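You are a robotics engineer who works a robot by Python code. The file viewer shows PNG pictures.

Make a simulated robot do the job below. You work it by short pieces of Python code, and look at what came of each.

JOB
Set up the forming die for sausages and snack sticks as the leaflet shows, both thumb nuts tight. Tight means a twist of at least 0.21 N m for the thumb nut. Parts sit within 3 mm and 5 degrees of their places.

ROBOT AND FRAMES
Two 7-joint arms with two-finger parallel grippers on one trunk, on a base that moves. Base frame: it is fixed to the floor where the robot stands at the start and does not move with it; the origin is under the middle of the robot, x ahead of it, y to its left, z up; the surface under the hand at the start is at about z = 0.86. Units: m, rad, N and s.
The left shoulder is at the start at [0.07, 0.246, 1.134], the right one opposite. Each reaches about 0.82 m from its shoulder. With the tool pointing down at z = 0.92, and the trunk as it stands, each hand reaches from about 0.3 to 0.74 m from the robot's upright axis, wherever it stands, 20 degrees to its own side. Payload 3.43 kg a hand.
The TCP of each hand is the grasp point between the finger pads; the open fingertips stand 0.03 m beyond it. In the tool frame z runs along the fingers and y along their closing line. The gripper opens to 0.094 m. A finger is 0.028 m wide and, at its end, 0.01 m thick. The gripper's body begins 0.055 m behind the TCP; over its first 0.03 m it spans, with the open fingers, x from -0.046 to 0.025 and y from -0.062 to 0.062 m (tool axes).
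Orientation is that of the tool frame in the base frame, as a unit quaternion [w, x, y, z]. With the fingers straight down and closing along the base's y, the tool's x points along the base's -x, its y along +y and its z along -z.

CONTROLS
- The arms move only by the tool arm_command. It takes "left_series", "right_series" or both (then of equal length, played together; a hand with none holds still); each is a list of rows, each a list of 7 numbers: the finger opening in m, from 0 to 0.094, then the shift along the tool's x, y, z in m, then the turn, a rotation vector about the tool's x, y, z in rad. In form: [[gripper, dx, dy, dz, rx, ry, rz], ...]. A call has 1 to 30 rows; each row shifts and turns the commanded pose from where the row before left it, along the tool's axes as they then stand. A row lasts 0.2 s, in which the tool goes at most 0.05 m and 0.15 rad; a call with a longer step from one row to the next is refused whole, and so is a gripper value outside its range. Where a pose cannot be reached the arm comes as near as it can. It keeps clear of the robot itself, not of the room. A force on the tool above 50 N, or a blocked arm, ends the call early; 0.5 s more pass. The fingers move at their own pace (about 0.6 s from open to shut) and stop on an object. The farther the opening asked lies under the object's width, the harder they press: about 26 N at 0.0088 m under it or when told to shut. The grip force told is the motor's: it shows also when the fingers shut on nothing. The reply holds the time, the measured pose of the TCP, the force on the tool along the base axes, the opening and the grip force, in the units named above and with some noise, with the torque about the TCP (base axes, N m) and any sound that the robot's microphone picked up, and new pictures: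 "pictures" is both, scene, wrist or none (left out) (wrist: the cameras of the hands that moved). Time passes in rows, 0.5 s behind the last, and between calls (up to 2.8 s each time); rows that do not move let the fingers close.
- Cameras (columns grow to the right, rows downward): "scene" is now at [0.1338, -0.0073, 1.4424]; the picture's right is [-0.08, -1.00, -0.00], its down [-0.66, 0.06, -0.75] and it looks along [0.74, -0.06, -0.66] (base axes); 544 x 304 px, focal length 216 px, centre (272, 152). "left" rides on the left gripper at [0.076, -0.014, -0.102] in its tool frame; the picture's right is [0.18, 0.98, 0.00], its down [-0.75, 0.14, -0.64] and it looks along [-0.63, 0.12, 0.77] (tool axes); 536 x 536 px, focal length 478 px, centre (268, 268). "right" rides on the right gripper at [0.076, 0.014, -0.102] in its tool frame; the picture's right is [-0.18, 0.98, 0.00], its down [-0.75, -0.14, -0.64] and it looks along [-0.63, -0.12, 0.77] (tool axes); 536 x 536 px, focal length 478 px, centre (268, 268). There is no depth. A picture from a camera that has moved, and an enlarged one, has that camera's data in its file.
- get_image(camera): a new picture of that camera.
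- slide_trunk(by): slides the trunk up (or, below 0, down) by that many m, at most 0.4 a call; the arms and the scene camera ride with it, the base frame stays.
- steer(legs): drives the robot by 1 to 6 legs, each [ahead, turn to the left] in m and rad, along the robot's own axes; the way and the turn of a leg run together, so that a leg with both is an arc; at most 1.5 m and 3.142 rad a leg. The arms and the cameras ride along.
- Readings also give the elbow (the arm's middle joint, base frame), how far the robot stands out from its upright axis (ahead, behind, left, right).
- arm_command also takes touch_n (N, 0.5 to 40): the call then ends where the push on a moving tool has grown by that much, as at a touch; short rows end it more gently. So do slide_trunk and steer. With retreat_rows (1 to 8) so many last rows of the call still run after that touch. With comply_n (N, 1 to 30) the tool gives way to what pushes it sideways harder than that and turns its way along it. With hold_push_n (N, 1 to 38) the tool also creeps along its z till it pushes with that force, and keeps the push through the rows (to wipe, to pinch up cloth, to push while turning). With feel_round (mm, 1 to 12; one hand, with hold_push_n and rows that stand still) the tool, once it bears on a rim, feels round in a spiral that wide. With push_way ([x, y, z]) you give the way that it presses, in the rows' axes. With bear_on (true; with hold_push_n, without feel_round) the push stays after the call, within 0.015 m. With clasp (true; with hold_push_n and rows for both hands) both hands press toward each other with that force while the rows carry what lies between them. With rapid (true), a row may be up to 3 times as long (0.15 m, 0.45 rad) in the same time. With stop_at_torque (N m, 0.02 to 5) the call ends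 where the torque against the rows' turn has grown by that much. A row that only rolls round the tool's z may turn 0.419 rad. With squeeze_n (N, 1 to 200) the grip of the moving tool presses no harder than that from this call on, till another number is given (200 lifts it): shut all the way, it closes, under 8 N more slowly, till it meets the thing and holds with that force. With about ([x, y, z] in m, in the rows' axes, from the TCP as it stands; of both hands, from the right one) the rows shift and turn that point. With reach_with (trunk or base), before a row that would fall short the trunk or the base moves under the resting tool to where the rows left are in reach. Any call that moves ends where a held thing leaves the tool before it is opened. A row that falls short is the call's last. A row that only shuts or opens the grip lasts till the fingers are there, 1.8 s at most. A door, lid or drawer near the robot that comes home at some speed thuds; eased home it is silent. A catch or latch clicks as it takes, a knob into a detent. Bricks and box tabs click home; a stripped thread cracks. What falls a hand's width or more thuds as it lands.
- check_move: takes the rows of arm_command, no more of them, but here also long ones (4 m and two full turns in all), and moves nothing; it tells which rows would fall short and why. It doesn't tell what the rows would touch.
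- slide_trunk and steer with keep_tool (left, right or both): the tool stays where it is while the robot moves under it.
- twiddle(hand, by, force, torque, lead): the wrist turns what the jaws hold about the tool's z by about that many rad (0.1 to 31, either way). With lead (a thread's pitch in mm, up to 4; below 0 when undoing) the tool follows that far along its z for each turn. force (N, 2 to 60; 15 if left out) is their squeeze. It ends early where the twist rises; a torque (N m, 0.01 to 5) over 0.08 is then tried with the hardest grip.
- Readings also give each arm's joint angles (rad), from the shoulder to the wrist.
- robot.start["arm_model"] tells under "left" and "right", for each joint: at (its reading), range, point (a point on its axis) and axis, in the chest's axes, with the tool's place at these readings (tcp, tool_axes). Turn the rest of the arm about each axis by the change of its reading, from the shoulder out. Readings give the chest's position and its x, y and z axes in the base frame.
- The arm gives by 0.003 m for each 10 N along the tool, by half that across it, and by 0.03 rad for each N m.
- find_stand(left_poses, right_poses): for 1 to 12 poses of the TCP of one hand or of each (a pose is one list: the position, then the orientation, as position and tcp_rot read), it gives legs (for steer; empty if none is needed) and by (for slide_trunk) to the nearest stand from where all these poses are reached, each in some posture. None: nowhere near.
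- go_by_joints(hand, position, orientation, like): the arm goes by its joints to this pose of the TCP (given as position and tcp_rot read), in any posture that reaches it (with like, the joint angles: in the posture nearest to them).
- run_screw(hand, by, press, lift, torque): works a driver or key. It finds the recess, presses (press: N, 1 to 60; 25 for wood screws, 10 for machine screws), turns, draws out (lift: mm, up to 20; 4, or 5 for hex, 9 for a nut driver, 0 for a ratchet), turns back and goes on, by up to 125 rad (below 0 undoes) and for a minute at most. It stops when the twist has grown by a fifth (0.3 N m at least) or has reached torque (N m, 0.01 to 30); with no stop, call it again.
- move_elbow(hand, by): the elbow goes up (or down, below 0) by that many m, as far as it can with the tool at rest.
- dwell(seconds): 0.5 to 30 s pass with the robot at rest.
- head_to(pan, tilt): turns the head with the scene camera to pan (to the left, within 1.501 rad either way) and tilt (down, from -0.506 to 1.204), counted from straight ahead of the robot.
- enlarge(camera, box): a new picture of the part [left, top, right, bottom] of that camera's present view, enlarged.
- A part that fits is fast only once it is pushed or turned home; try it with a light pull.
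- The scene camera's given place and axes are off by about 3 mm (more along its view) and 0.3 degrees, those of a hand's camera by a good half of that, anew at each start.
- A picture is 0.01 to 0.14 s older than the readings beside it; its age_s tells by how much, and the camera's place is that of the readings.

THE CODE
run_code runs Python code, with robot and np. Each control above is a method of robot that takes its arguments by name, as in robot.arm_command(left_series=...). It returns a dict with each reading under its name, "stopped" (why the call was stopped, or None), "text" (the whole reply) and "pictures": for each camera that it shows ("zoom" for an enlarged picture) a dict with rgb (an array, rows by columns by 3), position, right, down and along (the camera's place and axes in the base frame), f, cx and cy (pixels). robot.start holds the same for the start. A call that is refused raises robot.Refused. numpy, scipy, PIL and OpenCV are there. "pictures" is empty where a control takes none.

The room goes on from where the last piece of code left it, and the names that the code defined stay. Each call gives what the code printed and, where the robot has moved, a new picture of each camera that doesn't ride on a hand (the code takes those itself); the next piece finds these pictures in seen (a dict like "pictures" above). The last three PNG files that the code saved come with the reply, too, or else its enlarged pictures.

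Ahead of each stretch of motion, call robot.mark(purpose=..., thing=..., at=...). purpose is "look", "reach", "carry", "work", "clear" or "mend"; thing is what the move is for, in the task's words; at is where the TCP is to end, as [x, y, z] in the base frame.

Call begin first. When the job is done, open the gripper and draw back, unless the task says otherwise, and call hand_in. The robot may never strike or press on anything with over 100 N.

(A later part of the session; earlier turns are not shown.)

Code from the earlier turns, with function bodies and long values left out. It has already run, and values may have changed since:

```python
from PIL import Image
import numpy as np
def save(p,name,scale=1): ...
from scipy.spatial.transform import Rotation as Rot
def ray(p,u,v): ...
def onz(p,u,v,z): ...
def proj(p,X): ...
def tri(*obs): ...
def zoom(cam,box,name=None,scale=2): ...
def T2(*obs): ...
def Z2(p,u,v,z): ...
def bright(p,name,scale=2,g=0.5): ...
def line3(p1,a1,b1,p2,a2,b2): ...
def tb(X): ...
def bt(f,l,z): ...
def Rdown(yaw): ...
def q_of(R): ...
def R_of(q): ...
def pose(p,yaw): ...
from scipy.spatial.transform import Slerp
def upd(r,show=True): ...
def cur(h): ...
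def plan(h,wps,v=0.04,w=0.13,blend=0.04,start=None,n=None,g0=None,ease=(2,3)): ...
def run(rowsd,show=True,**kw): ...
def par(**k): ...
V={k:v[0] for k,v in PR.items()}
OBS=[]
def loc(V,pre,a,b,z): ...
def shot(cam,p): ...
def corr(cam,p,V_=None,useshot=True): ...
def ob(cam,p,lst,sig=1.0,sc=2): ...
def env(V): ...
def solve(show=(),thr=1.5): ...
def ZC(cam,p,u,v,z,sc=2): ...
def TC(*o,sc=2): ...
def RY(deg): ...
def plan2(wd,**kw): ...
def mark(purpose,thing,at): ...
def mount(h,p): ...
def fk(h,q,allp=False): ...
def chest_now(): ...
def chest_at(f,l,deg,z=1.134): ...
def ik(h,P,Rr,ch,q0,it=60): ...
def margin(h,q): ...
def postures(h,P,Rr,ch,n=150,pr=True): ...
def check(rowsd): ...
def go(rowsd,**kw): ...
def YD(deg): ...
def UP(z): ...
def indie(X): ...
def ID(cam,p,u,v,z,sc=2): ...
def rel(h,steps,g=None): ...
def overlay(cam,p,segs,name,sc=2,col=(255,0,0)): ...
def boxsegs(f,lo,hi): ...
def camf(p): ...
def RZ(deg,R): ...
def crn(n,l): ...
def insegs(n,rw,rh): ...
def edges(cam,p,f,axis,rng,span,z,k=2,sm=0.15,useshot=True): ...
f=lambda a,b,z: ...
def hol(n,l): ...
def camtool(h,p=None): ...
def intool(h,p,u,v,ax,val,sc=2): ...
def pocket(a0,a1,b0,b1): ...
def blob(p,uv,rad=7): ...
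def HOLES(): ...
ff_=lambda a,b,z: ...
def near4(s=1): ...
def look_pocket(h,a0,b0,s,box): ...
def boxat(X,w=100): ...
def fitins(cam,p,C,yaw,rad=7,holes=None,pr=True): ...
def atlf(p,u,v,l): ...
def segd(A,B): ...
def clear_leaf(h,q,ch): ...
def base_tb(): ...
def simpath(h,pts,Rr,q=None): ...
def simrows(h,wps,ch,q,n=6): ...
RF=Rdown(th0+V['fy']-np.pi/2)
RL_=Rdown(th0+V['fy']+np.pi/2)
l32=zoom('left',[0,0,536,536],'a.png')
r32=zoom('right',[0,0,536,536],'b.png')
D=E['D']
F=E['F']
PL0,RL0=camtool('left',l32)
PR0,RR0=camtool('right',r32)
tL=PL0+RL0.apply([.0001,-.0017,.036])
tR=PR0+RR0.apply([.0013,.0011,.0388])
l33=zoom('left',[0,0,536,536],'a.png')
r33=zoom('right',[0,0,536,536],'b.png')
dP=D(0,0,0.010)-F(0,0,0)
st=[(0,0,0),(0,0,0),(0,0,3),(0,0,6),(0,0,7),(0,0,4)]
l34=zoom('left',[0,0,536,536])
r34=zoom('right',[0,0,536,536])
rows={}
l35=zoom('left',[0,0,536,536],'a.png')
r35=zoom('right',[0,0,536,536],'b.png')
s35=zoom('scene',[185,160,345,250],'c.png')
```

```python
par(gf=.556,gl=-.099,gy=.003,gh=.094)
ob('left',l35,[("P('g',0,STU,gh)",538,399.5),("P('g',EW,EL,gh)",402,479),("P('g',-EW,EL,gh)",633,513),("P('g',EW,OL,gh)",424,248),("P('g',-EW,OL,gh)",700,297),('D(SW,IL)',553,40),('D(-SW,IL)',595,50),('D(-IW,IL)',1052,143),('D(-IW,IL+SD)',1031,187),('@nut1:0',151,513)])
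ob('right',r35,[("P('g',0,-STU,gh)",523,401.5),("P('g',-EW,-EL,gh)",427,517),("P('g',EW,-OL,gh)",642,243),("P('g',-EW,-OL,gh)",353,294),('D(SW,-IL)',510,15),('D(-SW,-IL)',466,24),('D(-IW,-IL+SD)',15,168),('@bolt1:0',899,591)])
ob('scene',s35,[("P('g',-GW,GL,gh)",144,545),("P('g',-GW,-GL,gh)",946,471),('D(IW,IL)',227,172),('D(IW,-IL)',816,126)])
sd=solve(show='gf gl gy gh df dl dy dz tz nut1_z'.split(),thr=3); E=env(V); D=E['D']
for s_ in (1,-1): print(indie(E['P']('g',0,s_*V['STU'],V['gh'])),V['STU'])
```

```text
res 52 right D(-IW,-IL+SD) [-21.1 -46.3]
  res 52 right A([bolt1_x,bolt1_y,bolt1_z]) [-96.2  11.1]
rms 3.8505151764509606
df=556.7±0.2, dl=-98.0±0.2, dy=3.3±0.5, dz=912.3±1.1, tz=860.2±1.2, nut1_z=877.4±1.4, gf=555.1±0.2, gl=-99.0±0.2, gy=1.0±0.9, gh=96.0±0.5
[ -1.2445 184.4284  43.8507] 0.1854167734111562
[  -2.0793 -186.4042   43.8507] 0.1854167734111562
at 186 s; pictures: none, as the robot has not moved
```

```python
del OBS[52]
ob('right',r35,[("P('g',0,-STU,gh)",523,401.5),("P('g',-EW,-EL,gh)",427,517),("P('g',EW,-OL,gh)",642,243),("P('g',-EW,-OL,gh)",353,294),('D(SW,-IL)',510,15),('D(-SW,-IL)',466,24),('D(-IW,-IL-SD)',15,168)])
sd=solve(show='gf gl gy gh df dl dy dz tz nut1_z'.split(),thr=3); E=env(V); D=E['D']
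eL=indie(E['P']('g',0,V['STU'],V['gh'])); eR=indie(E['P']('g',0,-V['STU'],V['gh'])); print(eL,eR)
db=-(eL[1]+eR[1])/2; assert abs(db)<2 and abs(eL[0])<3 and abs(eR[0])<3
dn=[(0,0,-2.5),(0,0,-2.5),(0,0,-2),(0,0,-2),(0,0,-3)]+[(0,0,-4)]*4+[(0,0,-2.5),(0,0,-1.5),(0,0,-1),(0,0,-1),(0,0,-1)]
r=run({'left':rel('left',[(-eL[0],db-0.6,-1.5)]+dn),'right':rel('right',[(-eR[0],db+0.6,-1.5)]+dn)},touch_n=8)
l36=zoom('left',[0,0,536,536]); r36=zoom('right',[0,0,536,536])
Image.fromarray(np.hstack([l36['rgb'][0:340],r36['rgb'][0:340]]).astype('uint8')).resize((1608,510),Image.LANCZOS).save('a.png')
print(indie(camtool('left',l36)[0]),indie(camtool('right',r36)[0]))
s36=zoom('scene',[185,160,345,250],'c.png')
```

```text
rms 0.5706095517531354
df=556.8±0.2, dl=-97.9±0.2, dy=3.1±0.5, dz=912.5±1.1, tz=860.4±1.2, nut1_z=877.5±1.4, gf=555.3±0.2, gl=-98.9±0.2, gy=2.5±0.9, gh=95.7±0.5
[ -1.2974 184.4179  43.5835] [  -1.5403 -186.3393   43.5835]
t 189.7 stopped stopped in row 15 (left hand): the force on the tool changed by as much as was asked; the commanded pose now lies on the row's line, as far along as the tool got base [0.1865, -0.0742, 0.143] chest [0.1869, -0.0731, 1.255]
  left tb [0.5579 0.09   0.9444] rv [ 0.01  0.13 90.2 ] F [1.4, -0.4, -2.9] M [0.12, 0.12, 0.07] w 0.04 g 15.1 q [2.442, -0.206, 0.122, 2.189, 0.394, -0.279, 1.545] elb [0.447 0.09  1.451]
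  right tb [ 0.5597 -0.2838  0.9427] rv [ -0.12   0.14 -89.63] F [0.2, -0.1, -2.3] M [0.01, -0.26, -0.18] w 0.0403 g 15.3 q [1.995, 0.833, 0.721, 2.199, 1.189, 1.155, -0.618] elb [ 0.451 -0.543  1.323]
  * left joints allow a turn about the tool's z of [6.109, -0.524]
  * right joints allow a turn about the tool's z of [3.84, -2.443]
  * stopped in row 15 (left hand) the force on the tool changed by as much as was asked; the commanded pose now lies on the row's line, as far along as the tool got
[  1.1797 187.7567  29.8054] [   2.0346 -185.497    32.2448]
at 190 s; pictures: scene, a.png, c.png
```

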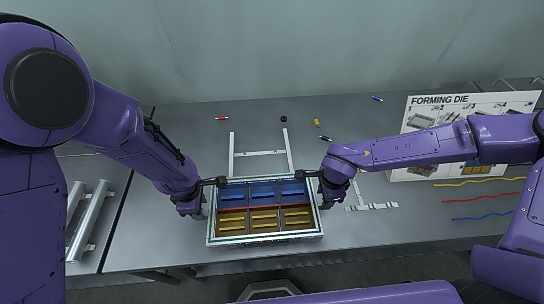

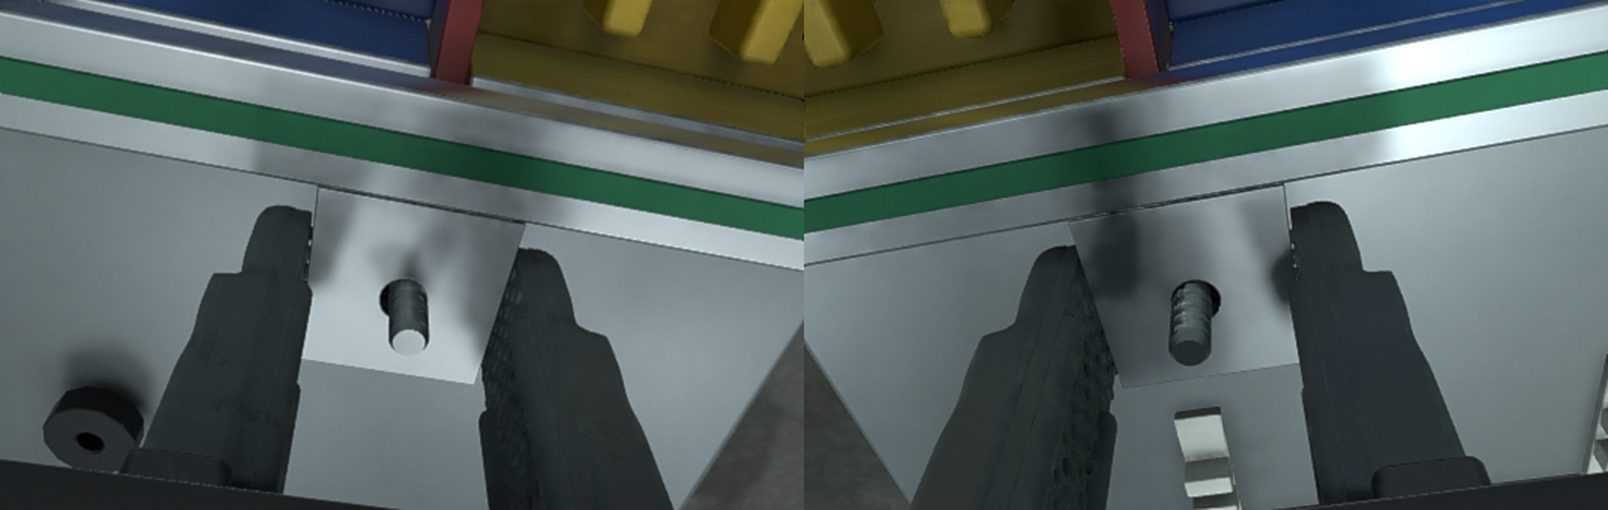

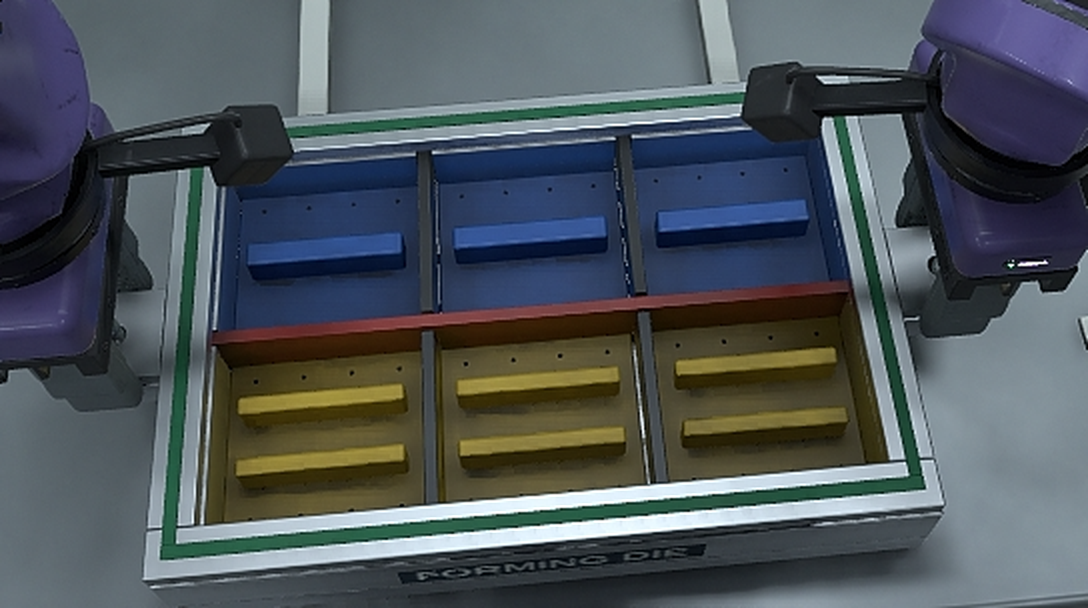

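```python
lS=zoom('left',[222,165,322,265],'a.png'); lN=zoom('left',[10,235,110,335]); bright(lN,'b.png',2,.55)
rS=zoom('right',[210,165,310,265])
```

```text
at 190 s; pictures: a.png, b.png
```

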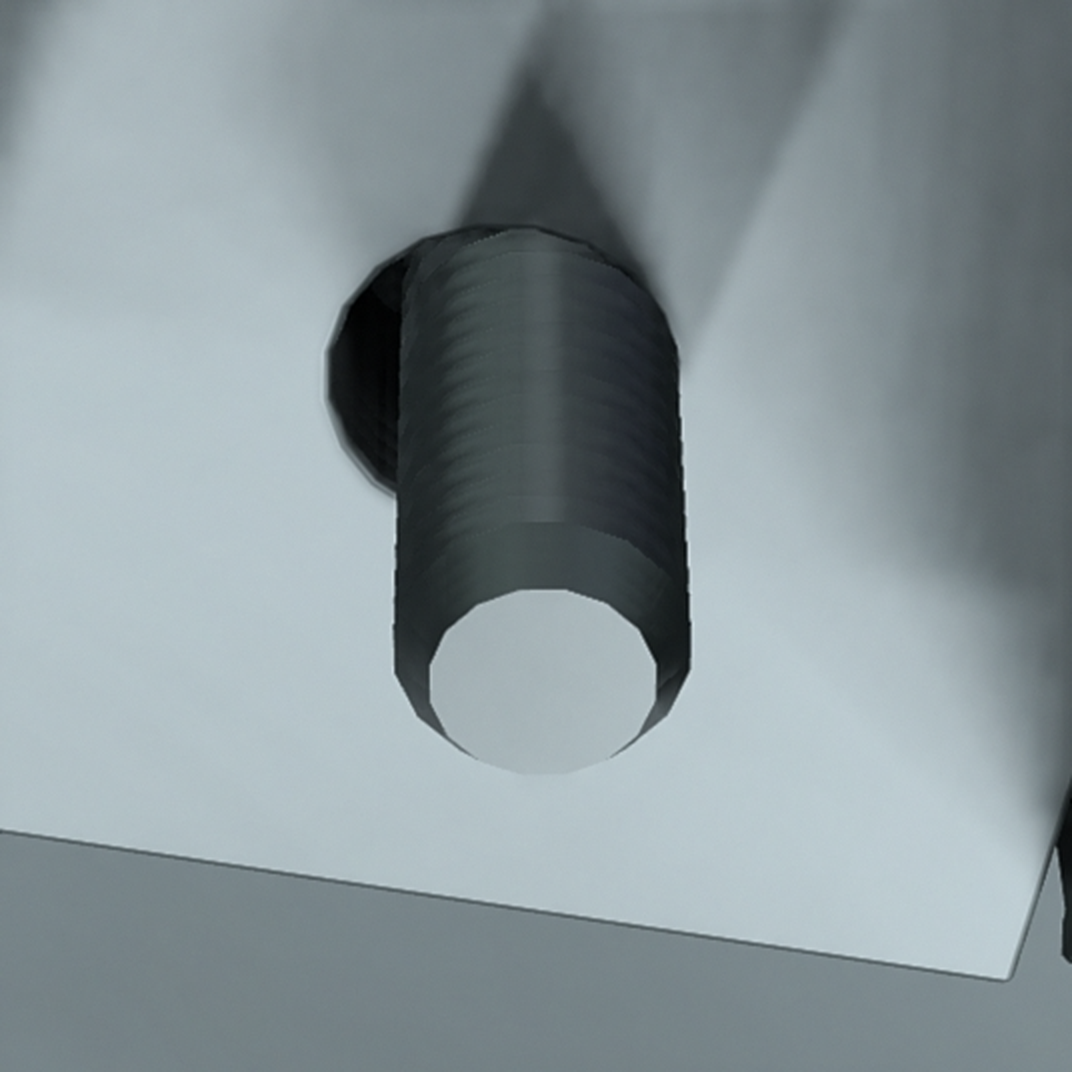

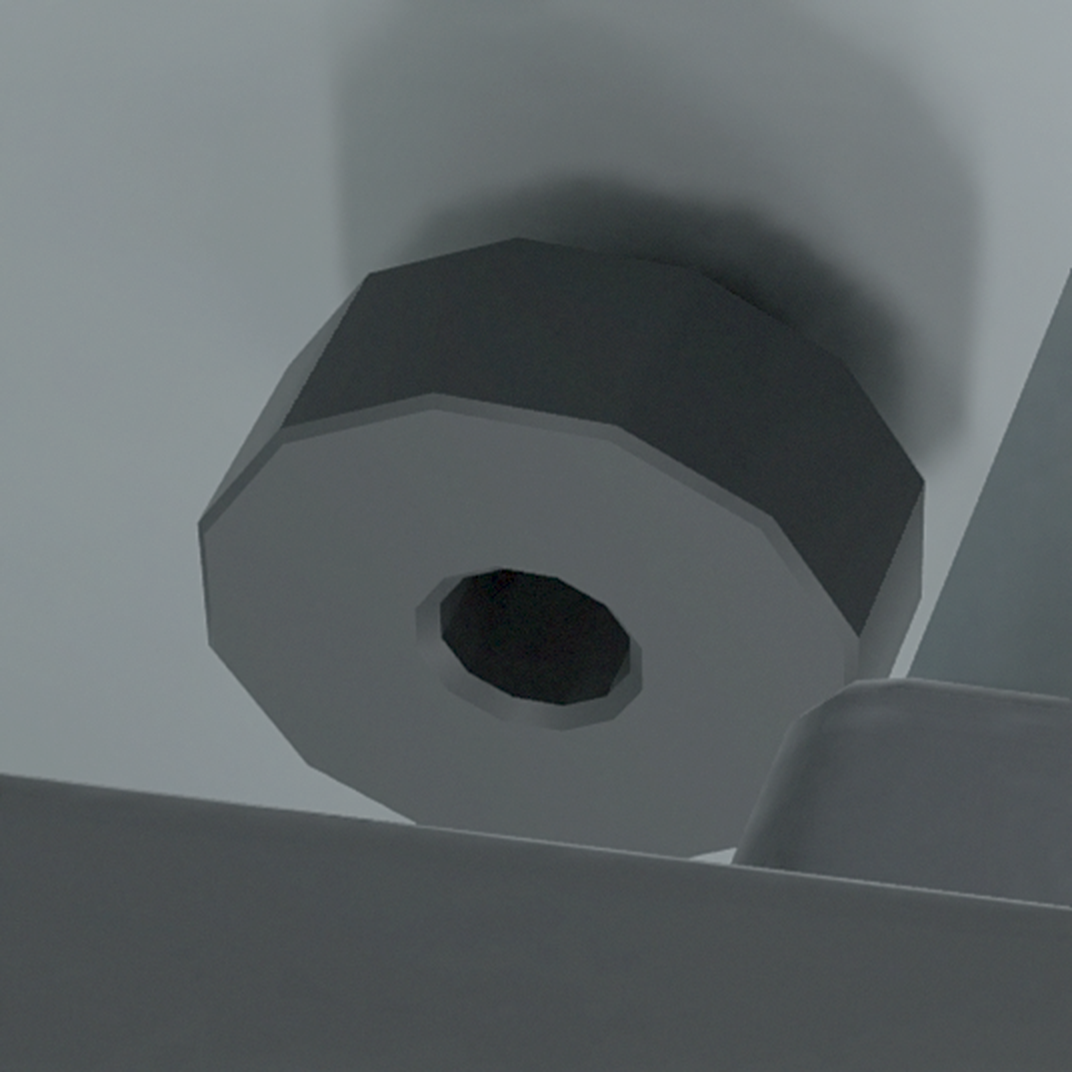

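```python
def polyfit12(cam,p,verts,z):
    Q=np.array([ZC(cam,p,u,v,z)[:2] for u,v in verts]); Zc=Q[:,0]+1j*Q[:,1]; best=None
    for s in (1,-1):
        A=np.exp(1j*s*np.arange(len(Zc))*np.pi/6); k=((Zc-Zc.mean())*np.conj(A-A.mean())).sum()/(abs(A-A.mean())**2).sum(); c=Zc.mean()-k*A.mean(); e=abs(Zc-c-k*A).max()
        if best is None or e<best[3]: best=(np.array([c.real,c.imag]),abs(k),np.degrees(np.angle(k))%30,e)
    return best
c_,rad_,ang_,e_=polyfit12('left',lN,[(306,764),(210,645),(205,533),(284,443),(435,410),(614,440),(762,529),(845,650)],V['nut1_z']); print(c_,rad_,ang_,e_)
T=ZC('left',lN,435,410,V['nut1_z']); o,d=ray(corr('left',lN),518/2,237/2); o=tb(o); d=tb(d); print('knob bottom',o+d*((T-o)[:2]@d[:2])/(d[:2]@d[:2]))
print('bore',np.linalg.norm(ZC('left',lN,440,600,.8765)-ZC('left',lN,630,672,.8765)),'chamfer',np.linalg.norm(ZC('left',lN,416,608,.8775)-ZC('left',lN,641,692,.8775)))
print('stud',ID('left',lS,543,682,V['dz']+V['SH']))
flat=ang_+15; yw=flat+30*np.round((15-flat)/30); print(yw)
NZ=0.8945; pn=bt(c_[0],c_[1],NZ); Rn=RY(yw)
mark('clear','sealing frame',bt(.54,-.42,1.10))
r=run({'left':[[.054,0,0,0,0,0,0]],'right':[[.054,0,0,0,0,0,0]]},show=False)
mark('reach','thumb nut',pn)
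pl,Rl=camtool('left'); pr,Rr=camtool('right')
wl=[(pl+UP(.05),Rl,.054),(pn+UP(.10),RZ(5,Rn),.05),(pn+UP(.04),Rn,.048)]; wr=[(pr+UP(.06),Rr,.054),(bt(.54,-.42,1.10),RY(235),.06)]
a_=plan('left',wl,v=.035,w=.14,start=(pl,Rl),blend=.025); b_=plan('right',wr,v=.035,start=(pr,Rr),n=len(a_),blend=.025)
r=go({'left':a_,'right':b_})
lN2=zoom('left',[215,80,335,200]); bright(lN2,'a.png',2,.55); print(tb(camtool('left',lN2)[0]))
s37=zoom('scene',[185,165,345,255],'c.png')
```

```text
[0.6422 0.1874] 0.014379009867597081 10.909046175562082 0.00027248727283126737
knob bottom [0.6453 0.1733 0.8657]
bore 0.00866879715307625 chamfer 0.010208534021616762
stud [  0.3 184.5  26.4]
25.909046175562082
t 193.8 stopped None base [0.1865, -0.0743, 0.143] chest [0.1877, -0.0727, 1.2545]
  left tb [0.6439 0.1899 0.9352] rv [ 0.    0.   25.85] F [0.5, 0.5, -0.3] M [0.01, -0.03, -0.01] w 0.048 g 0.1 q [2.281, 0.166, 0.005, 1.866, -0.148, -0.49, 0.693] elb [0.48  0.202 1.422]
  right tb [ 0.5416 -0.42    1.1007] rv [  -0.15   -0.13 -124.83] F [0.5, -0.4, -0.4] M [-0.03, -0.01, -0.01] w 0.0599 g 0.2 q [2.78, 1.553, 0.48, 2.325, 0.988, 2.025, -0.864] elb [ 0.284 -0.632  1.264]
  * left joints allow a turn about the tool's z of [4.538, -3.142]
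  * right joints allow a turn about the tool's z of [3.84, -2.094]
[0.6413 0.1893 0.935 ]
at 194 s; pictures: scene, a.png, c.png
```

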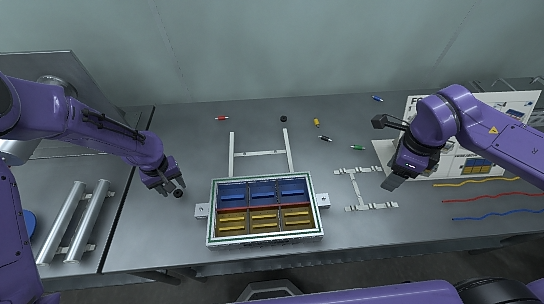

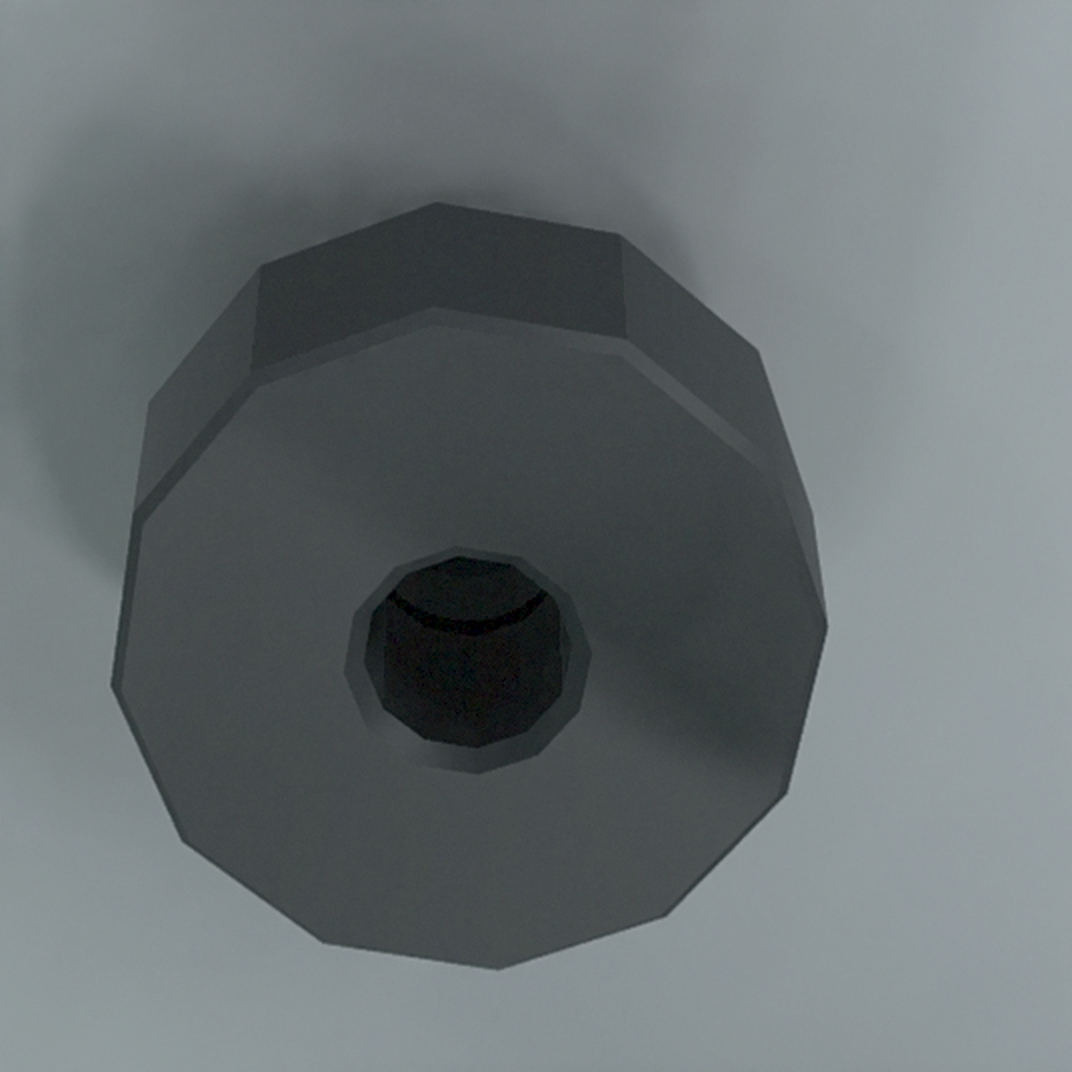

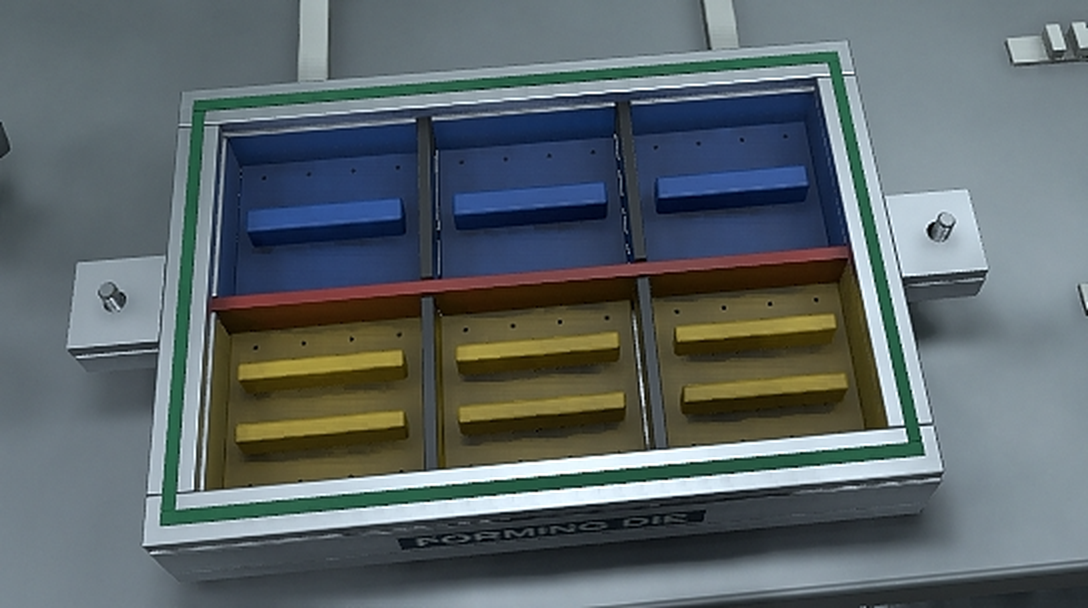

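```python
c_,rad_,ang_,e_=polyfit12('left',lN2,[(123,688),(144,523),(258,387),(434,324),(620,354),(761,469),(816,632),(781,792),(662,914),(499,965),(326,940),(189,839)],V['nut1_z']); print(c_,rad_,ang_,e_)
Pc,Rc=camtool('left',lN2); yw=ang_+15; assert abs(yw-26)<3
pn=bt(c_[0],c_[1],NZ); Rn=RY(yw)
r=go({'left':plan('left',[(pn,Rn,.041)],v=0.018,start=(Pc,Rc))+[[0,0,0,0,0,0,0]]},squeeze_n=6)
lN3=zoom('left',[200,135,340,275]); bright(lN3,'a.png',2,.55); print(tb(camtool('left',lN3)[0]),tb(pn))
```

```text
[0.6425 0.1901] 0.014474774157404691 11.645291793902473 0.00012272120829995376
t 196.3 stopped None base [0.1865, -0.0743, 0.143] chest [0.1878, -0.0725, 1.2544]
  left tb [0.6431 0.1907 0.8951] rv [-0.13 -0.22 26.33] F [-0.4, -0.8, 0.1] M [0.01, -0.02, -0.01] w 0.0288 g 5.0 q [2.155, 0.159, 0.007, 1.805, -0.162, -0.408, 0.674] elb [0.499 0.202 1.39 ]
  right tb [ 0.5418 -0.4198  1.1006] rv [  -0.3    -0.26 -124.73] F [0.4, -0.9, 0.0] M [-0.01, 0.01, -0.01] w 0.0599 g 0.0 q [2.779, 1.55, 0.48, 2.325, 0.988, 2.023, -0.862] elb [ 0.284 -0.629  1.264]
  * left joints allow a turn about the tool's z of [4.538, -3.142]
[0.642  0.1896 0.8942] [0.6425 0.1901 0.8945]
at 196 s; pictures: scene, a.png
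```

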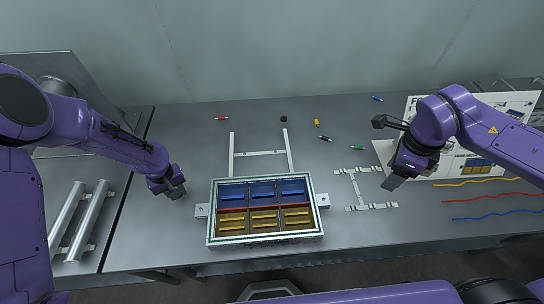

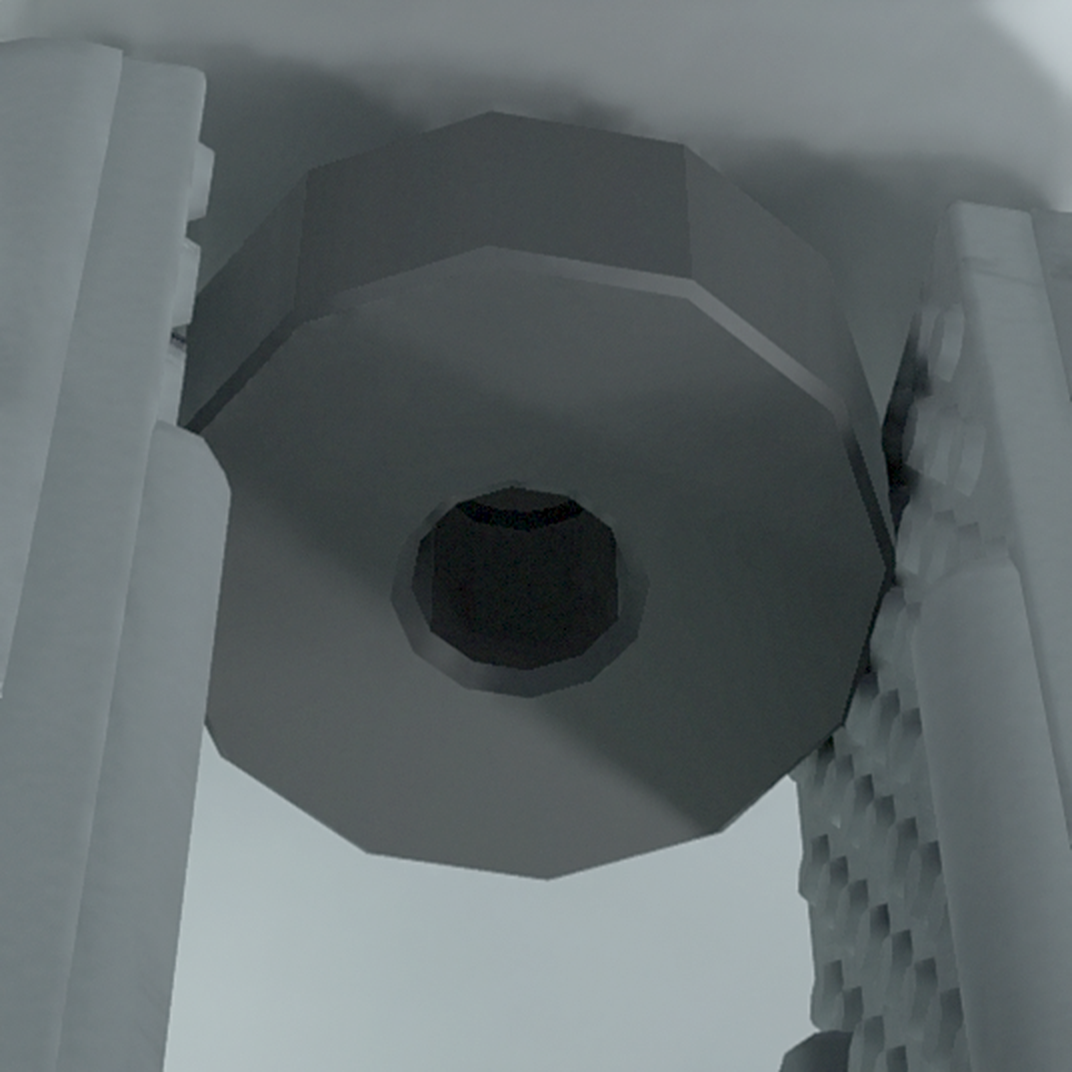

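```python
c_,rad_,ang_,e_=polyfit12('left',lN3,[(305,323),(489,261),(684,296),(829,411),(885,570),(840,722),(717,831),(549,877),(370,852),(226,757)],V['nut1_z']); print(c_,rad_,ang_,e_)
Pc,Rc=camtool('left',lN3); nt=Rc.inv().apply(bt(c_[0],c_[1],V['nut1_z'])-Pc); print('nut top in tool',nt*1000)
NH=V['nut1_z']-V['tz']; gzn=nt[2]+NH
stud=D(0,V['STU'],V['SH']); tgt=stud+UP(gzn+.038)
mark('carry','thumb nut',stud+UP(gzn))
r=go({'left':plan('left',[(Pc+UP(.09),Rn,0),(tgt+UP(.012)+bt(.012,.014,0),Rn,0),(tgt,Rn,0)],v=0.03,blend=[.04,.01],start=((Pc+pn)/2,Rn))},squeeze_n=10)
lN4=zoom('left',[180,95,360,275]); bright(lN4,'a.png',2,.7); Pc,Rc=camtool('left',lN4); print(indie(Pc),indie(tgt),np.degrees(tb(Rc.apply([0,0,1]))[:2]),proj(corr('left',lN4),stud)*2)
```

```text
[0.6422 0.1898] 0.014452524881568948 11.306116587357835 0.00015254104215947542
nut top in tool [-0.2054  0.1249 16.6739]
t 198.7 stopped None base [0.1865, -0.0743, 0.143] chest [0.188, -0.0727, 1.2545]
  left tb [0.5574 0.0888 1.0108] rv [-0.02 -0.35 26.33] F [0.3, -0.5, 0.1] M [-0.01, 0.01, 0.01] w 0.0287 g 10.2 q [2.662, -0.052, 0.195, 2.26, -0.002, -0.461, 0.874] elb [0.403 0.13  1.5  ]
  right tb [ 0.5419 -0.42    1.1005] rv [  -0.3    -0.26 -124.73] F [1.0, 0.8, -0.2] M [-0.02, 0.02, 0.03] w 0.0599 g 0.1 q [2.779, 1.55, 0.48, 2.325, 0.988, 2.023, -0.862] elb [ 0.284 -0.629  1.264]
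  * left joints allow a turn about the tool's z of [5.061, -1.396]
[ -0.4686 185.4487  98.5487] [ -0.     185.3787  98.1737] [0.263  0.0021] [519.8504 229.6473]
at 199 s; pictures: scene, a.png
```

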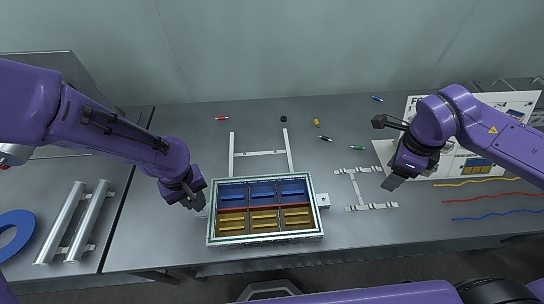

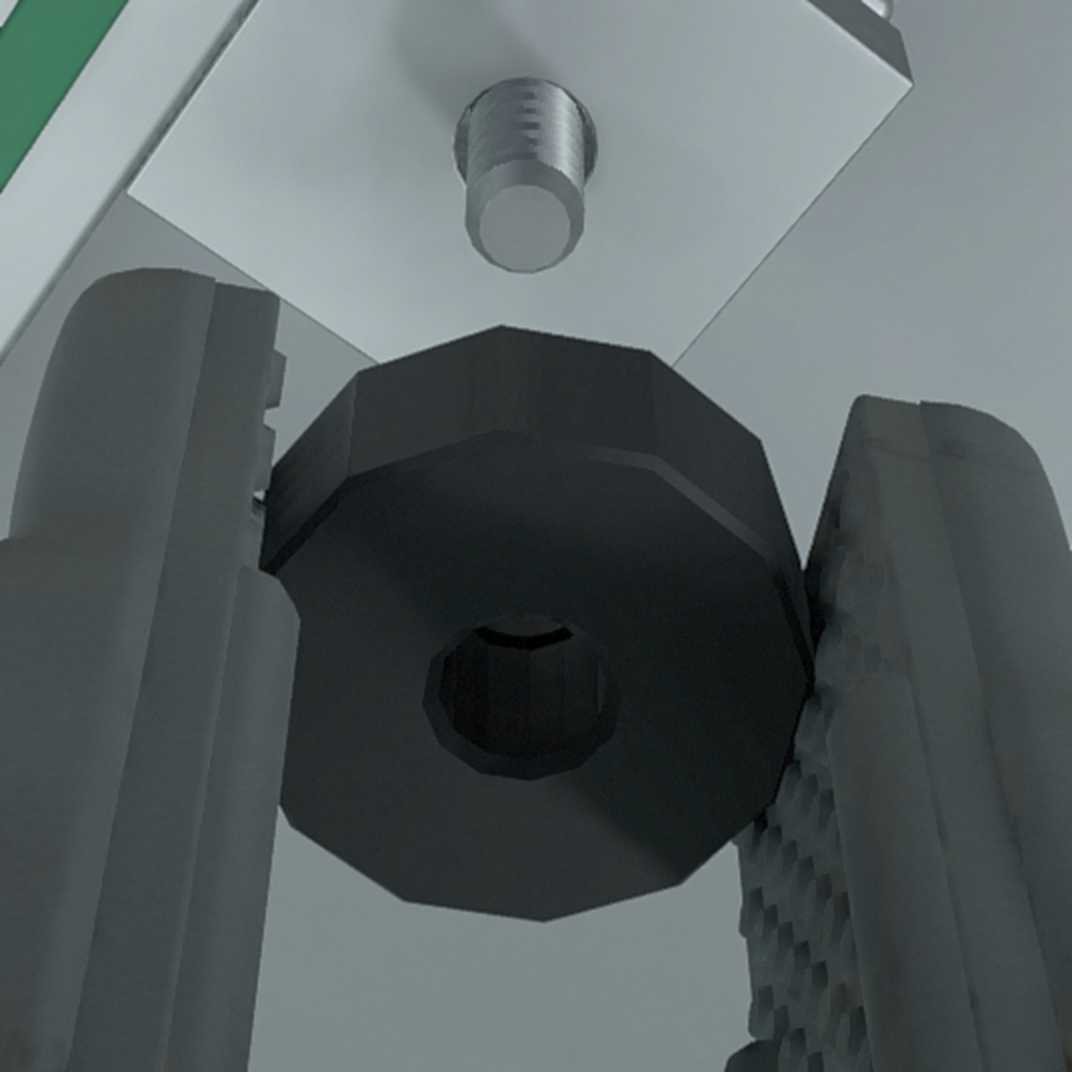

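```python
zs=V['dz']+V['SH']; ze=V['dz']+.010
sp=ZC('left',lN4,525,227,zs); e1=ZC('left',lN4,913,83,ze); e2=ZC('left',lN4,127,192,ze); print(sp,e1-sp,e2-sp)
tgt=bt(*sp)+UP(gzn+.003)-Rn.apply([nt[0],nt[1],0])
r=go({'left':plan('left',[(tgt,Rn,0)],v=0.015,start=(Pc,Rc))})
lN5=zoom('left',[160,95,380,315]); bright(lN5,'a.png',2,.7); Pc,Rc=camtool('left',lN5); print(indie(Pc),indie(tgt),np.degrees(tb(Rc.apply([0,0,1]))[:2]),proj(corr('left',lN5),bt(*e1))*2,proj(corr('left',lN5),bt(*e2))*2)
```

```text
[0.5558 0.0876 0.9389] [-0.0187  0.0196 -0.0164] [ 0.021  -0.0197 -0.0164]
t 200.0 stopped None base [0.1865, -0.0743, 0.143] chest [0.188, -0.0725, 1.2545]
  left tb [0.5571 0.0876 0.9763] rv [ 0.03  0.46 26.47] F [1.0, 0.0, -0.3] M [-0.03, 0.0, 0.0] w 0.0287 g 10.3 q [2.536, -0.082, 0.183, 2.222, -0.023, -0.368, 0.85] elb [0.432 0.122 1.473]
  right tb [ 0.5419 -0.4198  1.1005] rv [  -0.3    -0.26 -124.73] F [-0.8, -0.1, 0.8] M [-0.02, -0.01, -0.03] w 0.0599 g 0.1 q [2.779, 1.55, 0.48, 2.325, 0.988, 2.023, -0.862] elb [ 0.284 -0.629  1.264]
  * left joints allow a turn about the tool's z of [5.061, -1.396]
[  1.45   185.334   63.5404] [ -0.481  185.3592  63.1737] [-0.2139  0.0103] [907.4843 238.6887] [162.0516 339.5458]
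at 200 s; pictures: scene, a.png
```

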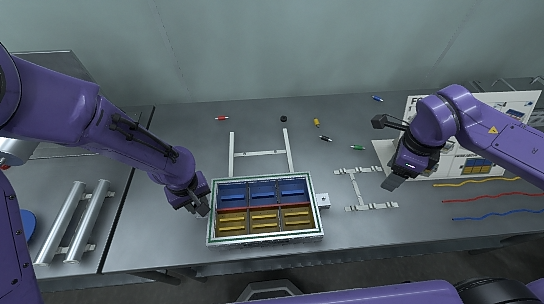

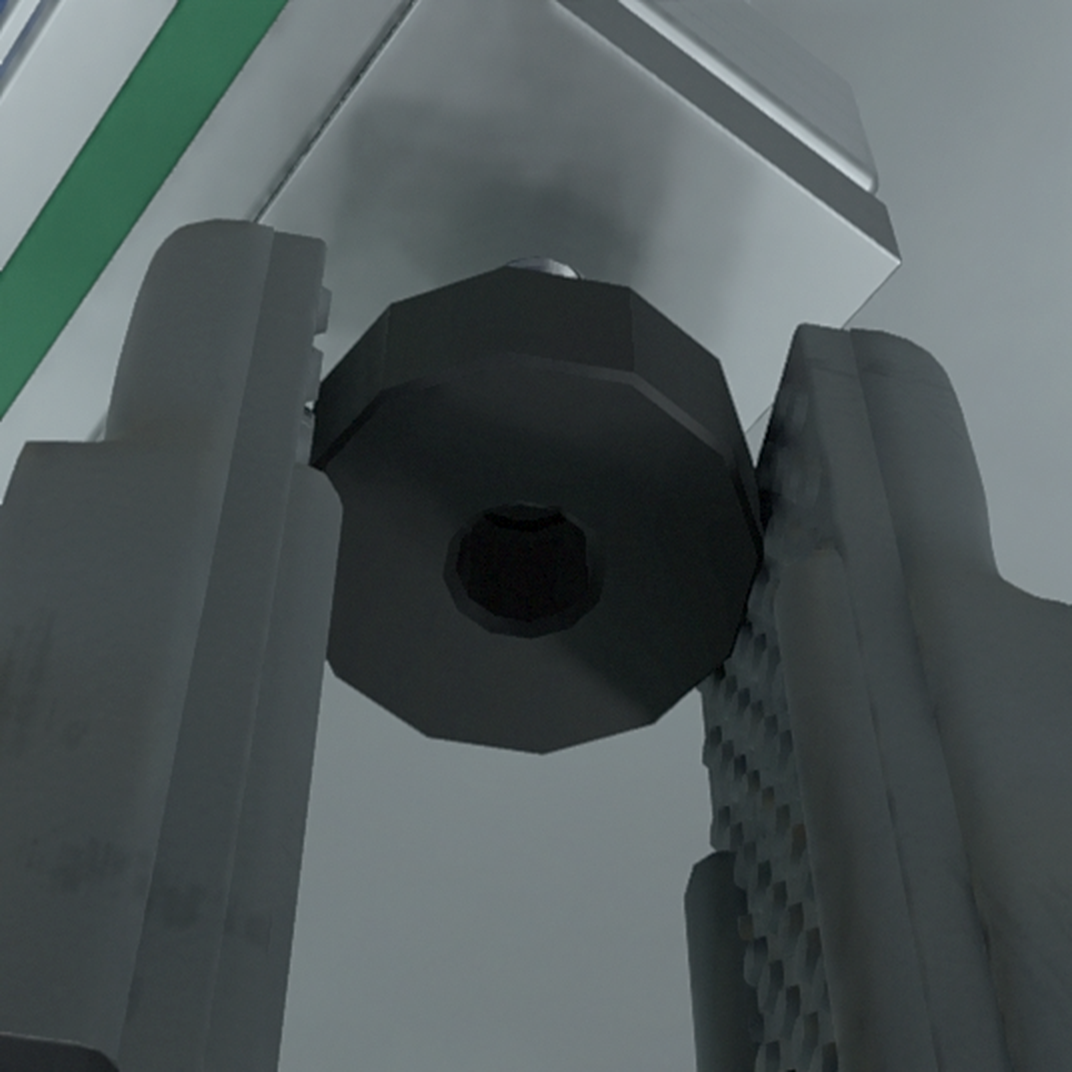

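```python
for nm,p,pts in (('hi',lN4,[(913,83),(127,192),(256,0),(808,0),(0,193),(139,0),(0,66),(47,0)]),('lo',lN5,[(901,263),(253,222),(418,0),(551,0),(0,421),(288,0),(0,272),(187,0)])):
    print(nm,[ID('left',p,u,v,ze)[:2] for u,v in pts])
print('nut bottom',indie(Pc+Rc.apply([nt[0],nt[1],gzn])),'stud hi',indie(bt(*sp)))
s38=zoom('scene',boxat(stud,90),'a.png')
```

```text
hi [array([-19. , 205.2]), array([ 20.6, 165.7]), array([  3.6, 165.5]), array([-19. , 195.6]), array([ 26.1, 158.5]), array([  8.4, 159.2]), array([ 18. , 153.9]), array([ 12.1, 154.1])]
lo [array([-17.3, 206.1]), array([  8.5, 166.1]), array([-11.9, 166.5]), array([-17.3, 173.7]), array([ 34. , 159.3]), array([ -6.6, 159.4]), array([ 23. , 153.3]), array([ -2.5, 153.8])]
nut bottom [  1.4528 185.5434  29.7508] stud hi [ -0.3528 185.5625  26.3843]
at 200 s; pictures: a.png
```

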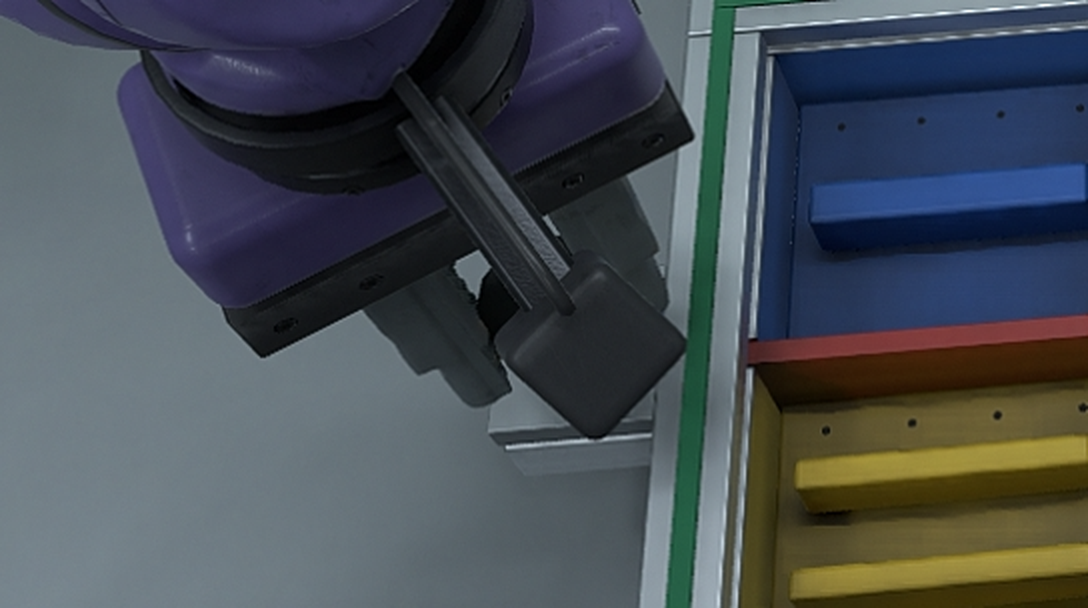

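```python
r=run({'left':rel('left',[(-0.1,0.4,-1)]+[(0,0,-1)]*8)},touch_n=4,squeeze_n=15)
def nutlook(name='a.png'):
    p=zoom('left',[160,95,380,315]); bright(p,name,2,.7); Pc,Rc=camtool('left',p); print('tcp',indie(Pc),'reading',indie(cur('left')[0]),'nut bottom z',indie(Pc)[2]-gzn*1000,np.degrees(tb(Rc.apply([0,0,1]))[:2])); return p
lN6=nutlook()
```

```text
t 202.1 stopped None base [0.1865, -0.0743, 0.143] chest [0.1879, -0.0726, 1.2545]
  left tb [0.557  0.0875 0.9684] rv [ 0.03  0.46 26.47] F [-0.3, 0.3, -0.6] M [0.0, -0.02, -0.01] w 0.0284 g 15.2 q [2.506, -0.089, 0.176, 2.213, -0.03, -0.342, 0.843] elb [0.439 0.12  1.471]
  right tb [ 0.5418 -0.4199  1.1006] rv [  -0.3    -0.26 -124.73] F [0.0, -0.1, -0.1] M [0.0, 0.01, 0.01] w 0.0599 g 0.1 q [2.779, 1.55, 0.48, 2.325, 0.988, 2.023, -0.862] elb [ 0.284 -0.629  1.264]
  * left joints allow a turn about the tool's z of [5.061, -1.396]
tcp [ -0.6314 186.0489  53.0187] reading [  0.8132 185.4856  55.8622] nut bottom z 19.229336396620845 [-0.3476  0.0373]
at 202 s; pictures: scene, a.png
```

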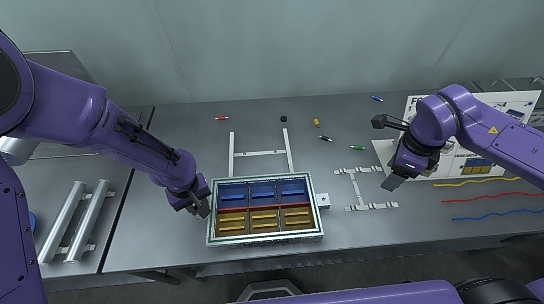

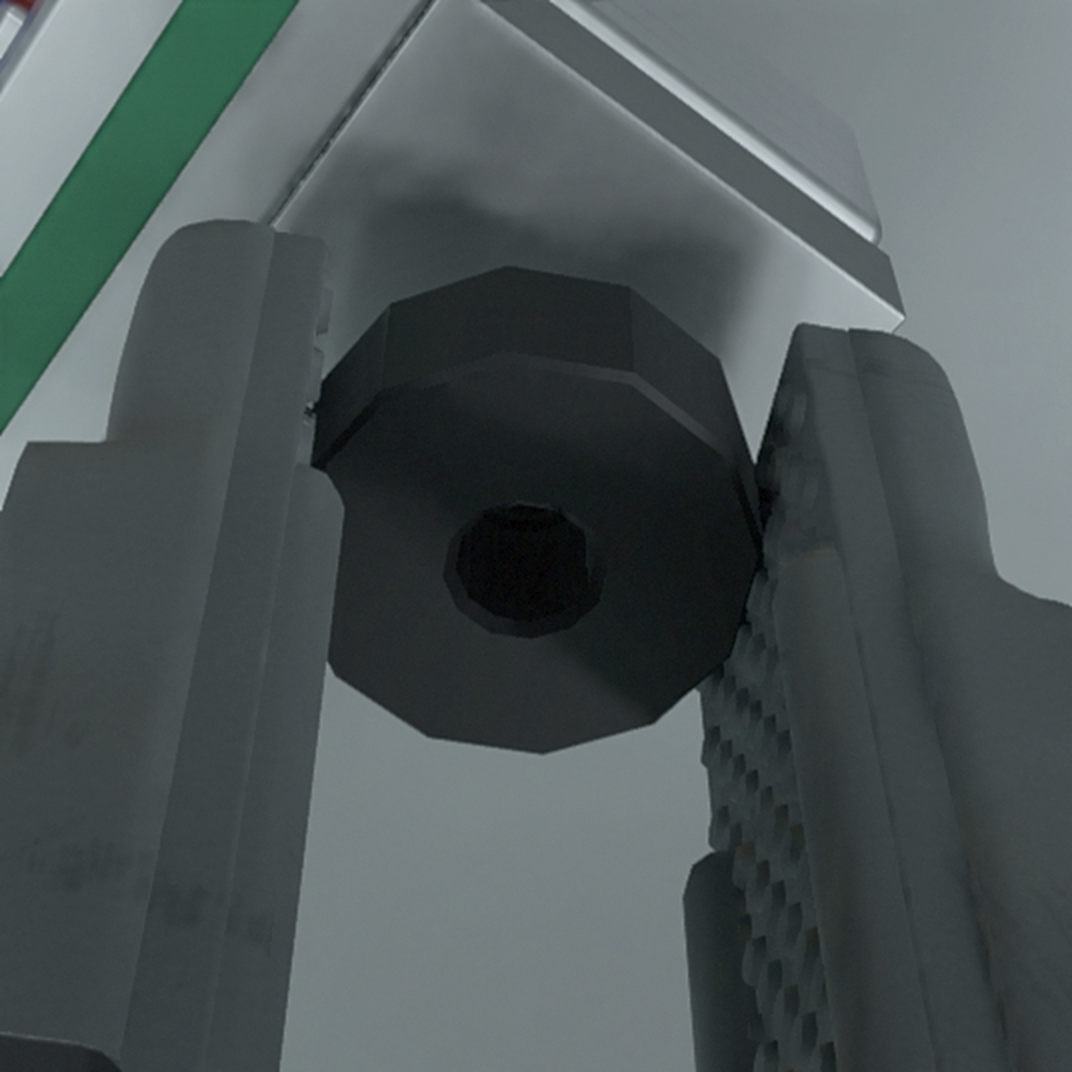

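```python
r=run({'left':rel('left',[(0,0,-1)]*10)},touch_n=4)
lN6=nutlook()
```

```text
t 203.9 stopped stopped in row 7 (left hand): the force on the tool changed by as much as was asked; the commanded pose now lies on the row's line, as far along as the tool got base [0.1865, -0.0743, 0.143] chest [0.1876, -0.0725, 1.2544]
  left tb [0.5558 0.0888 0.9622] rv [ 0.03  0.46 26.47] F [-0.1, -0.7, 0.3] M [0.0, 0.02, 0.01] w 0.0284 g 14.4 q [2.491, -0.093, 0.175, 2.208, -0.031, -0.33, 0.84] elb [0.442 0.121 1.468]
  right tb [ 0.5416 -0.4198  1.1006] rv [  -0.3    -0.26 -124.73] F [0.3, -0.2, -0.2] M [-0.05, -0.01, -0.03] w 0.0599 g 0.0 q [2.779, 1.55, 0.48, 2.325, 0.988, 2.023, -0.862] elb [ 0.284 -0.629  1.264]
  * left joints allow a turn about the tool's z of [5.061, -1.396]
  * stopped in row 7 (left hand) the force on the tool changed by as much as was asked; the commanded pose now lies on the row's line, as far along as the tool got
tcp [  0.2127 185.3644  49.6989] reading [ -0.3282 186.7494  49.6622] nut bottom z 15.909491528718917 [-0.319 -0.025]
at 204 s; pictures: scene, a.png
```

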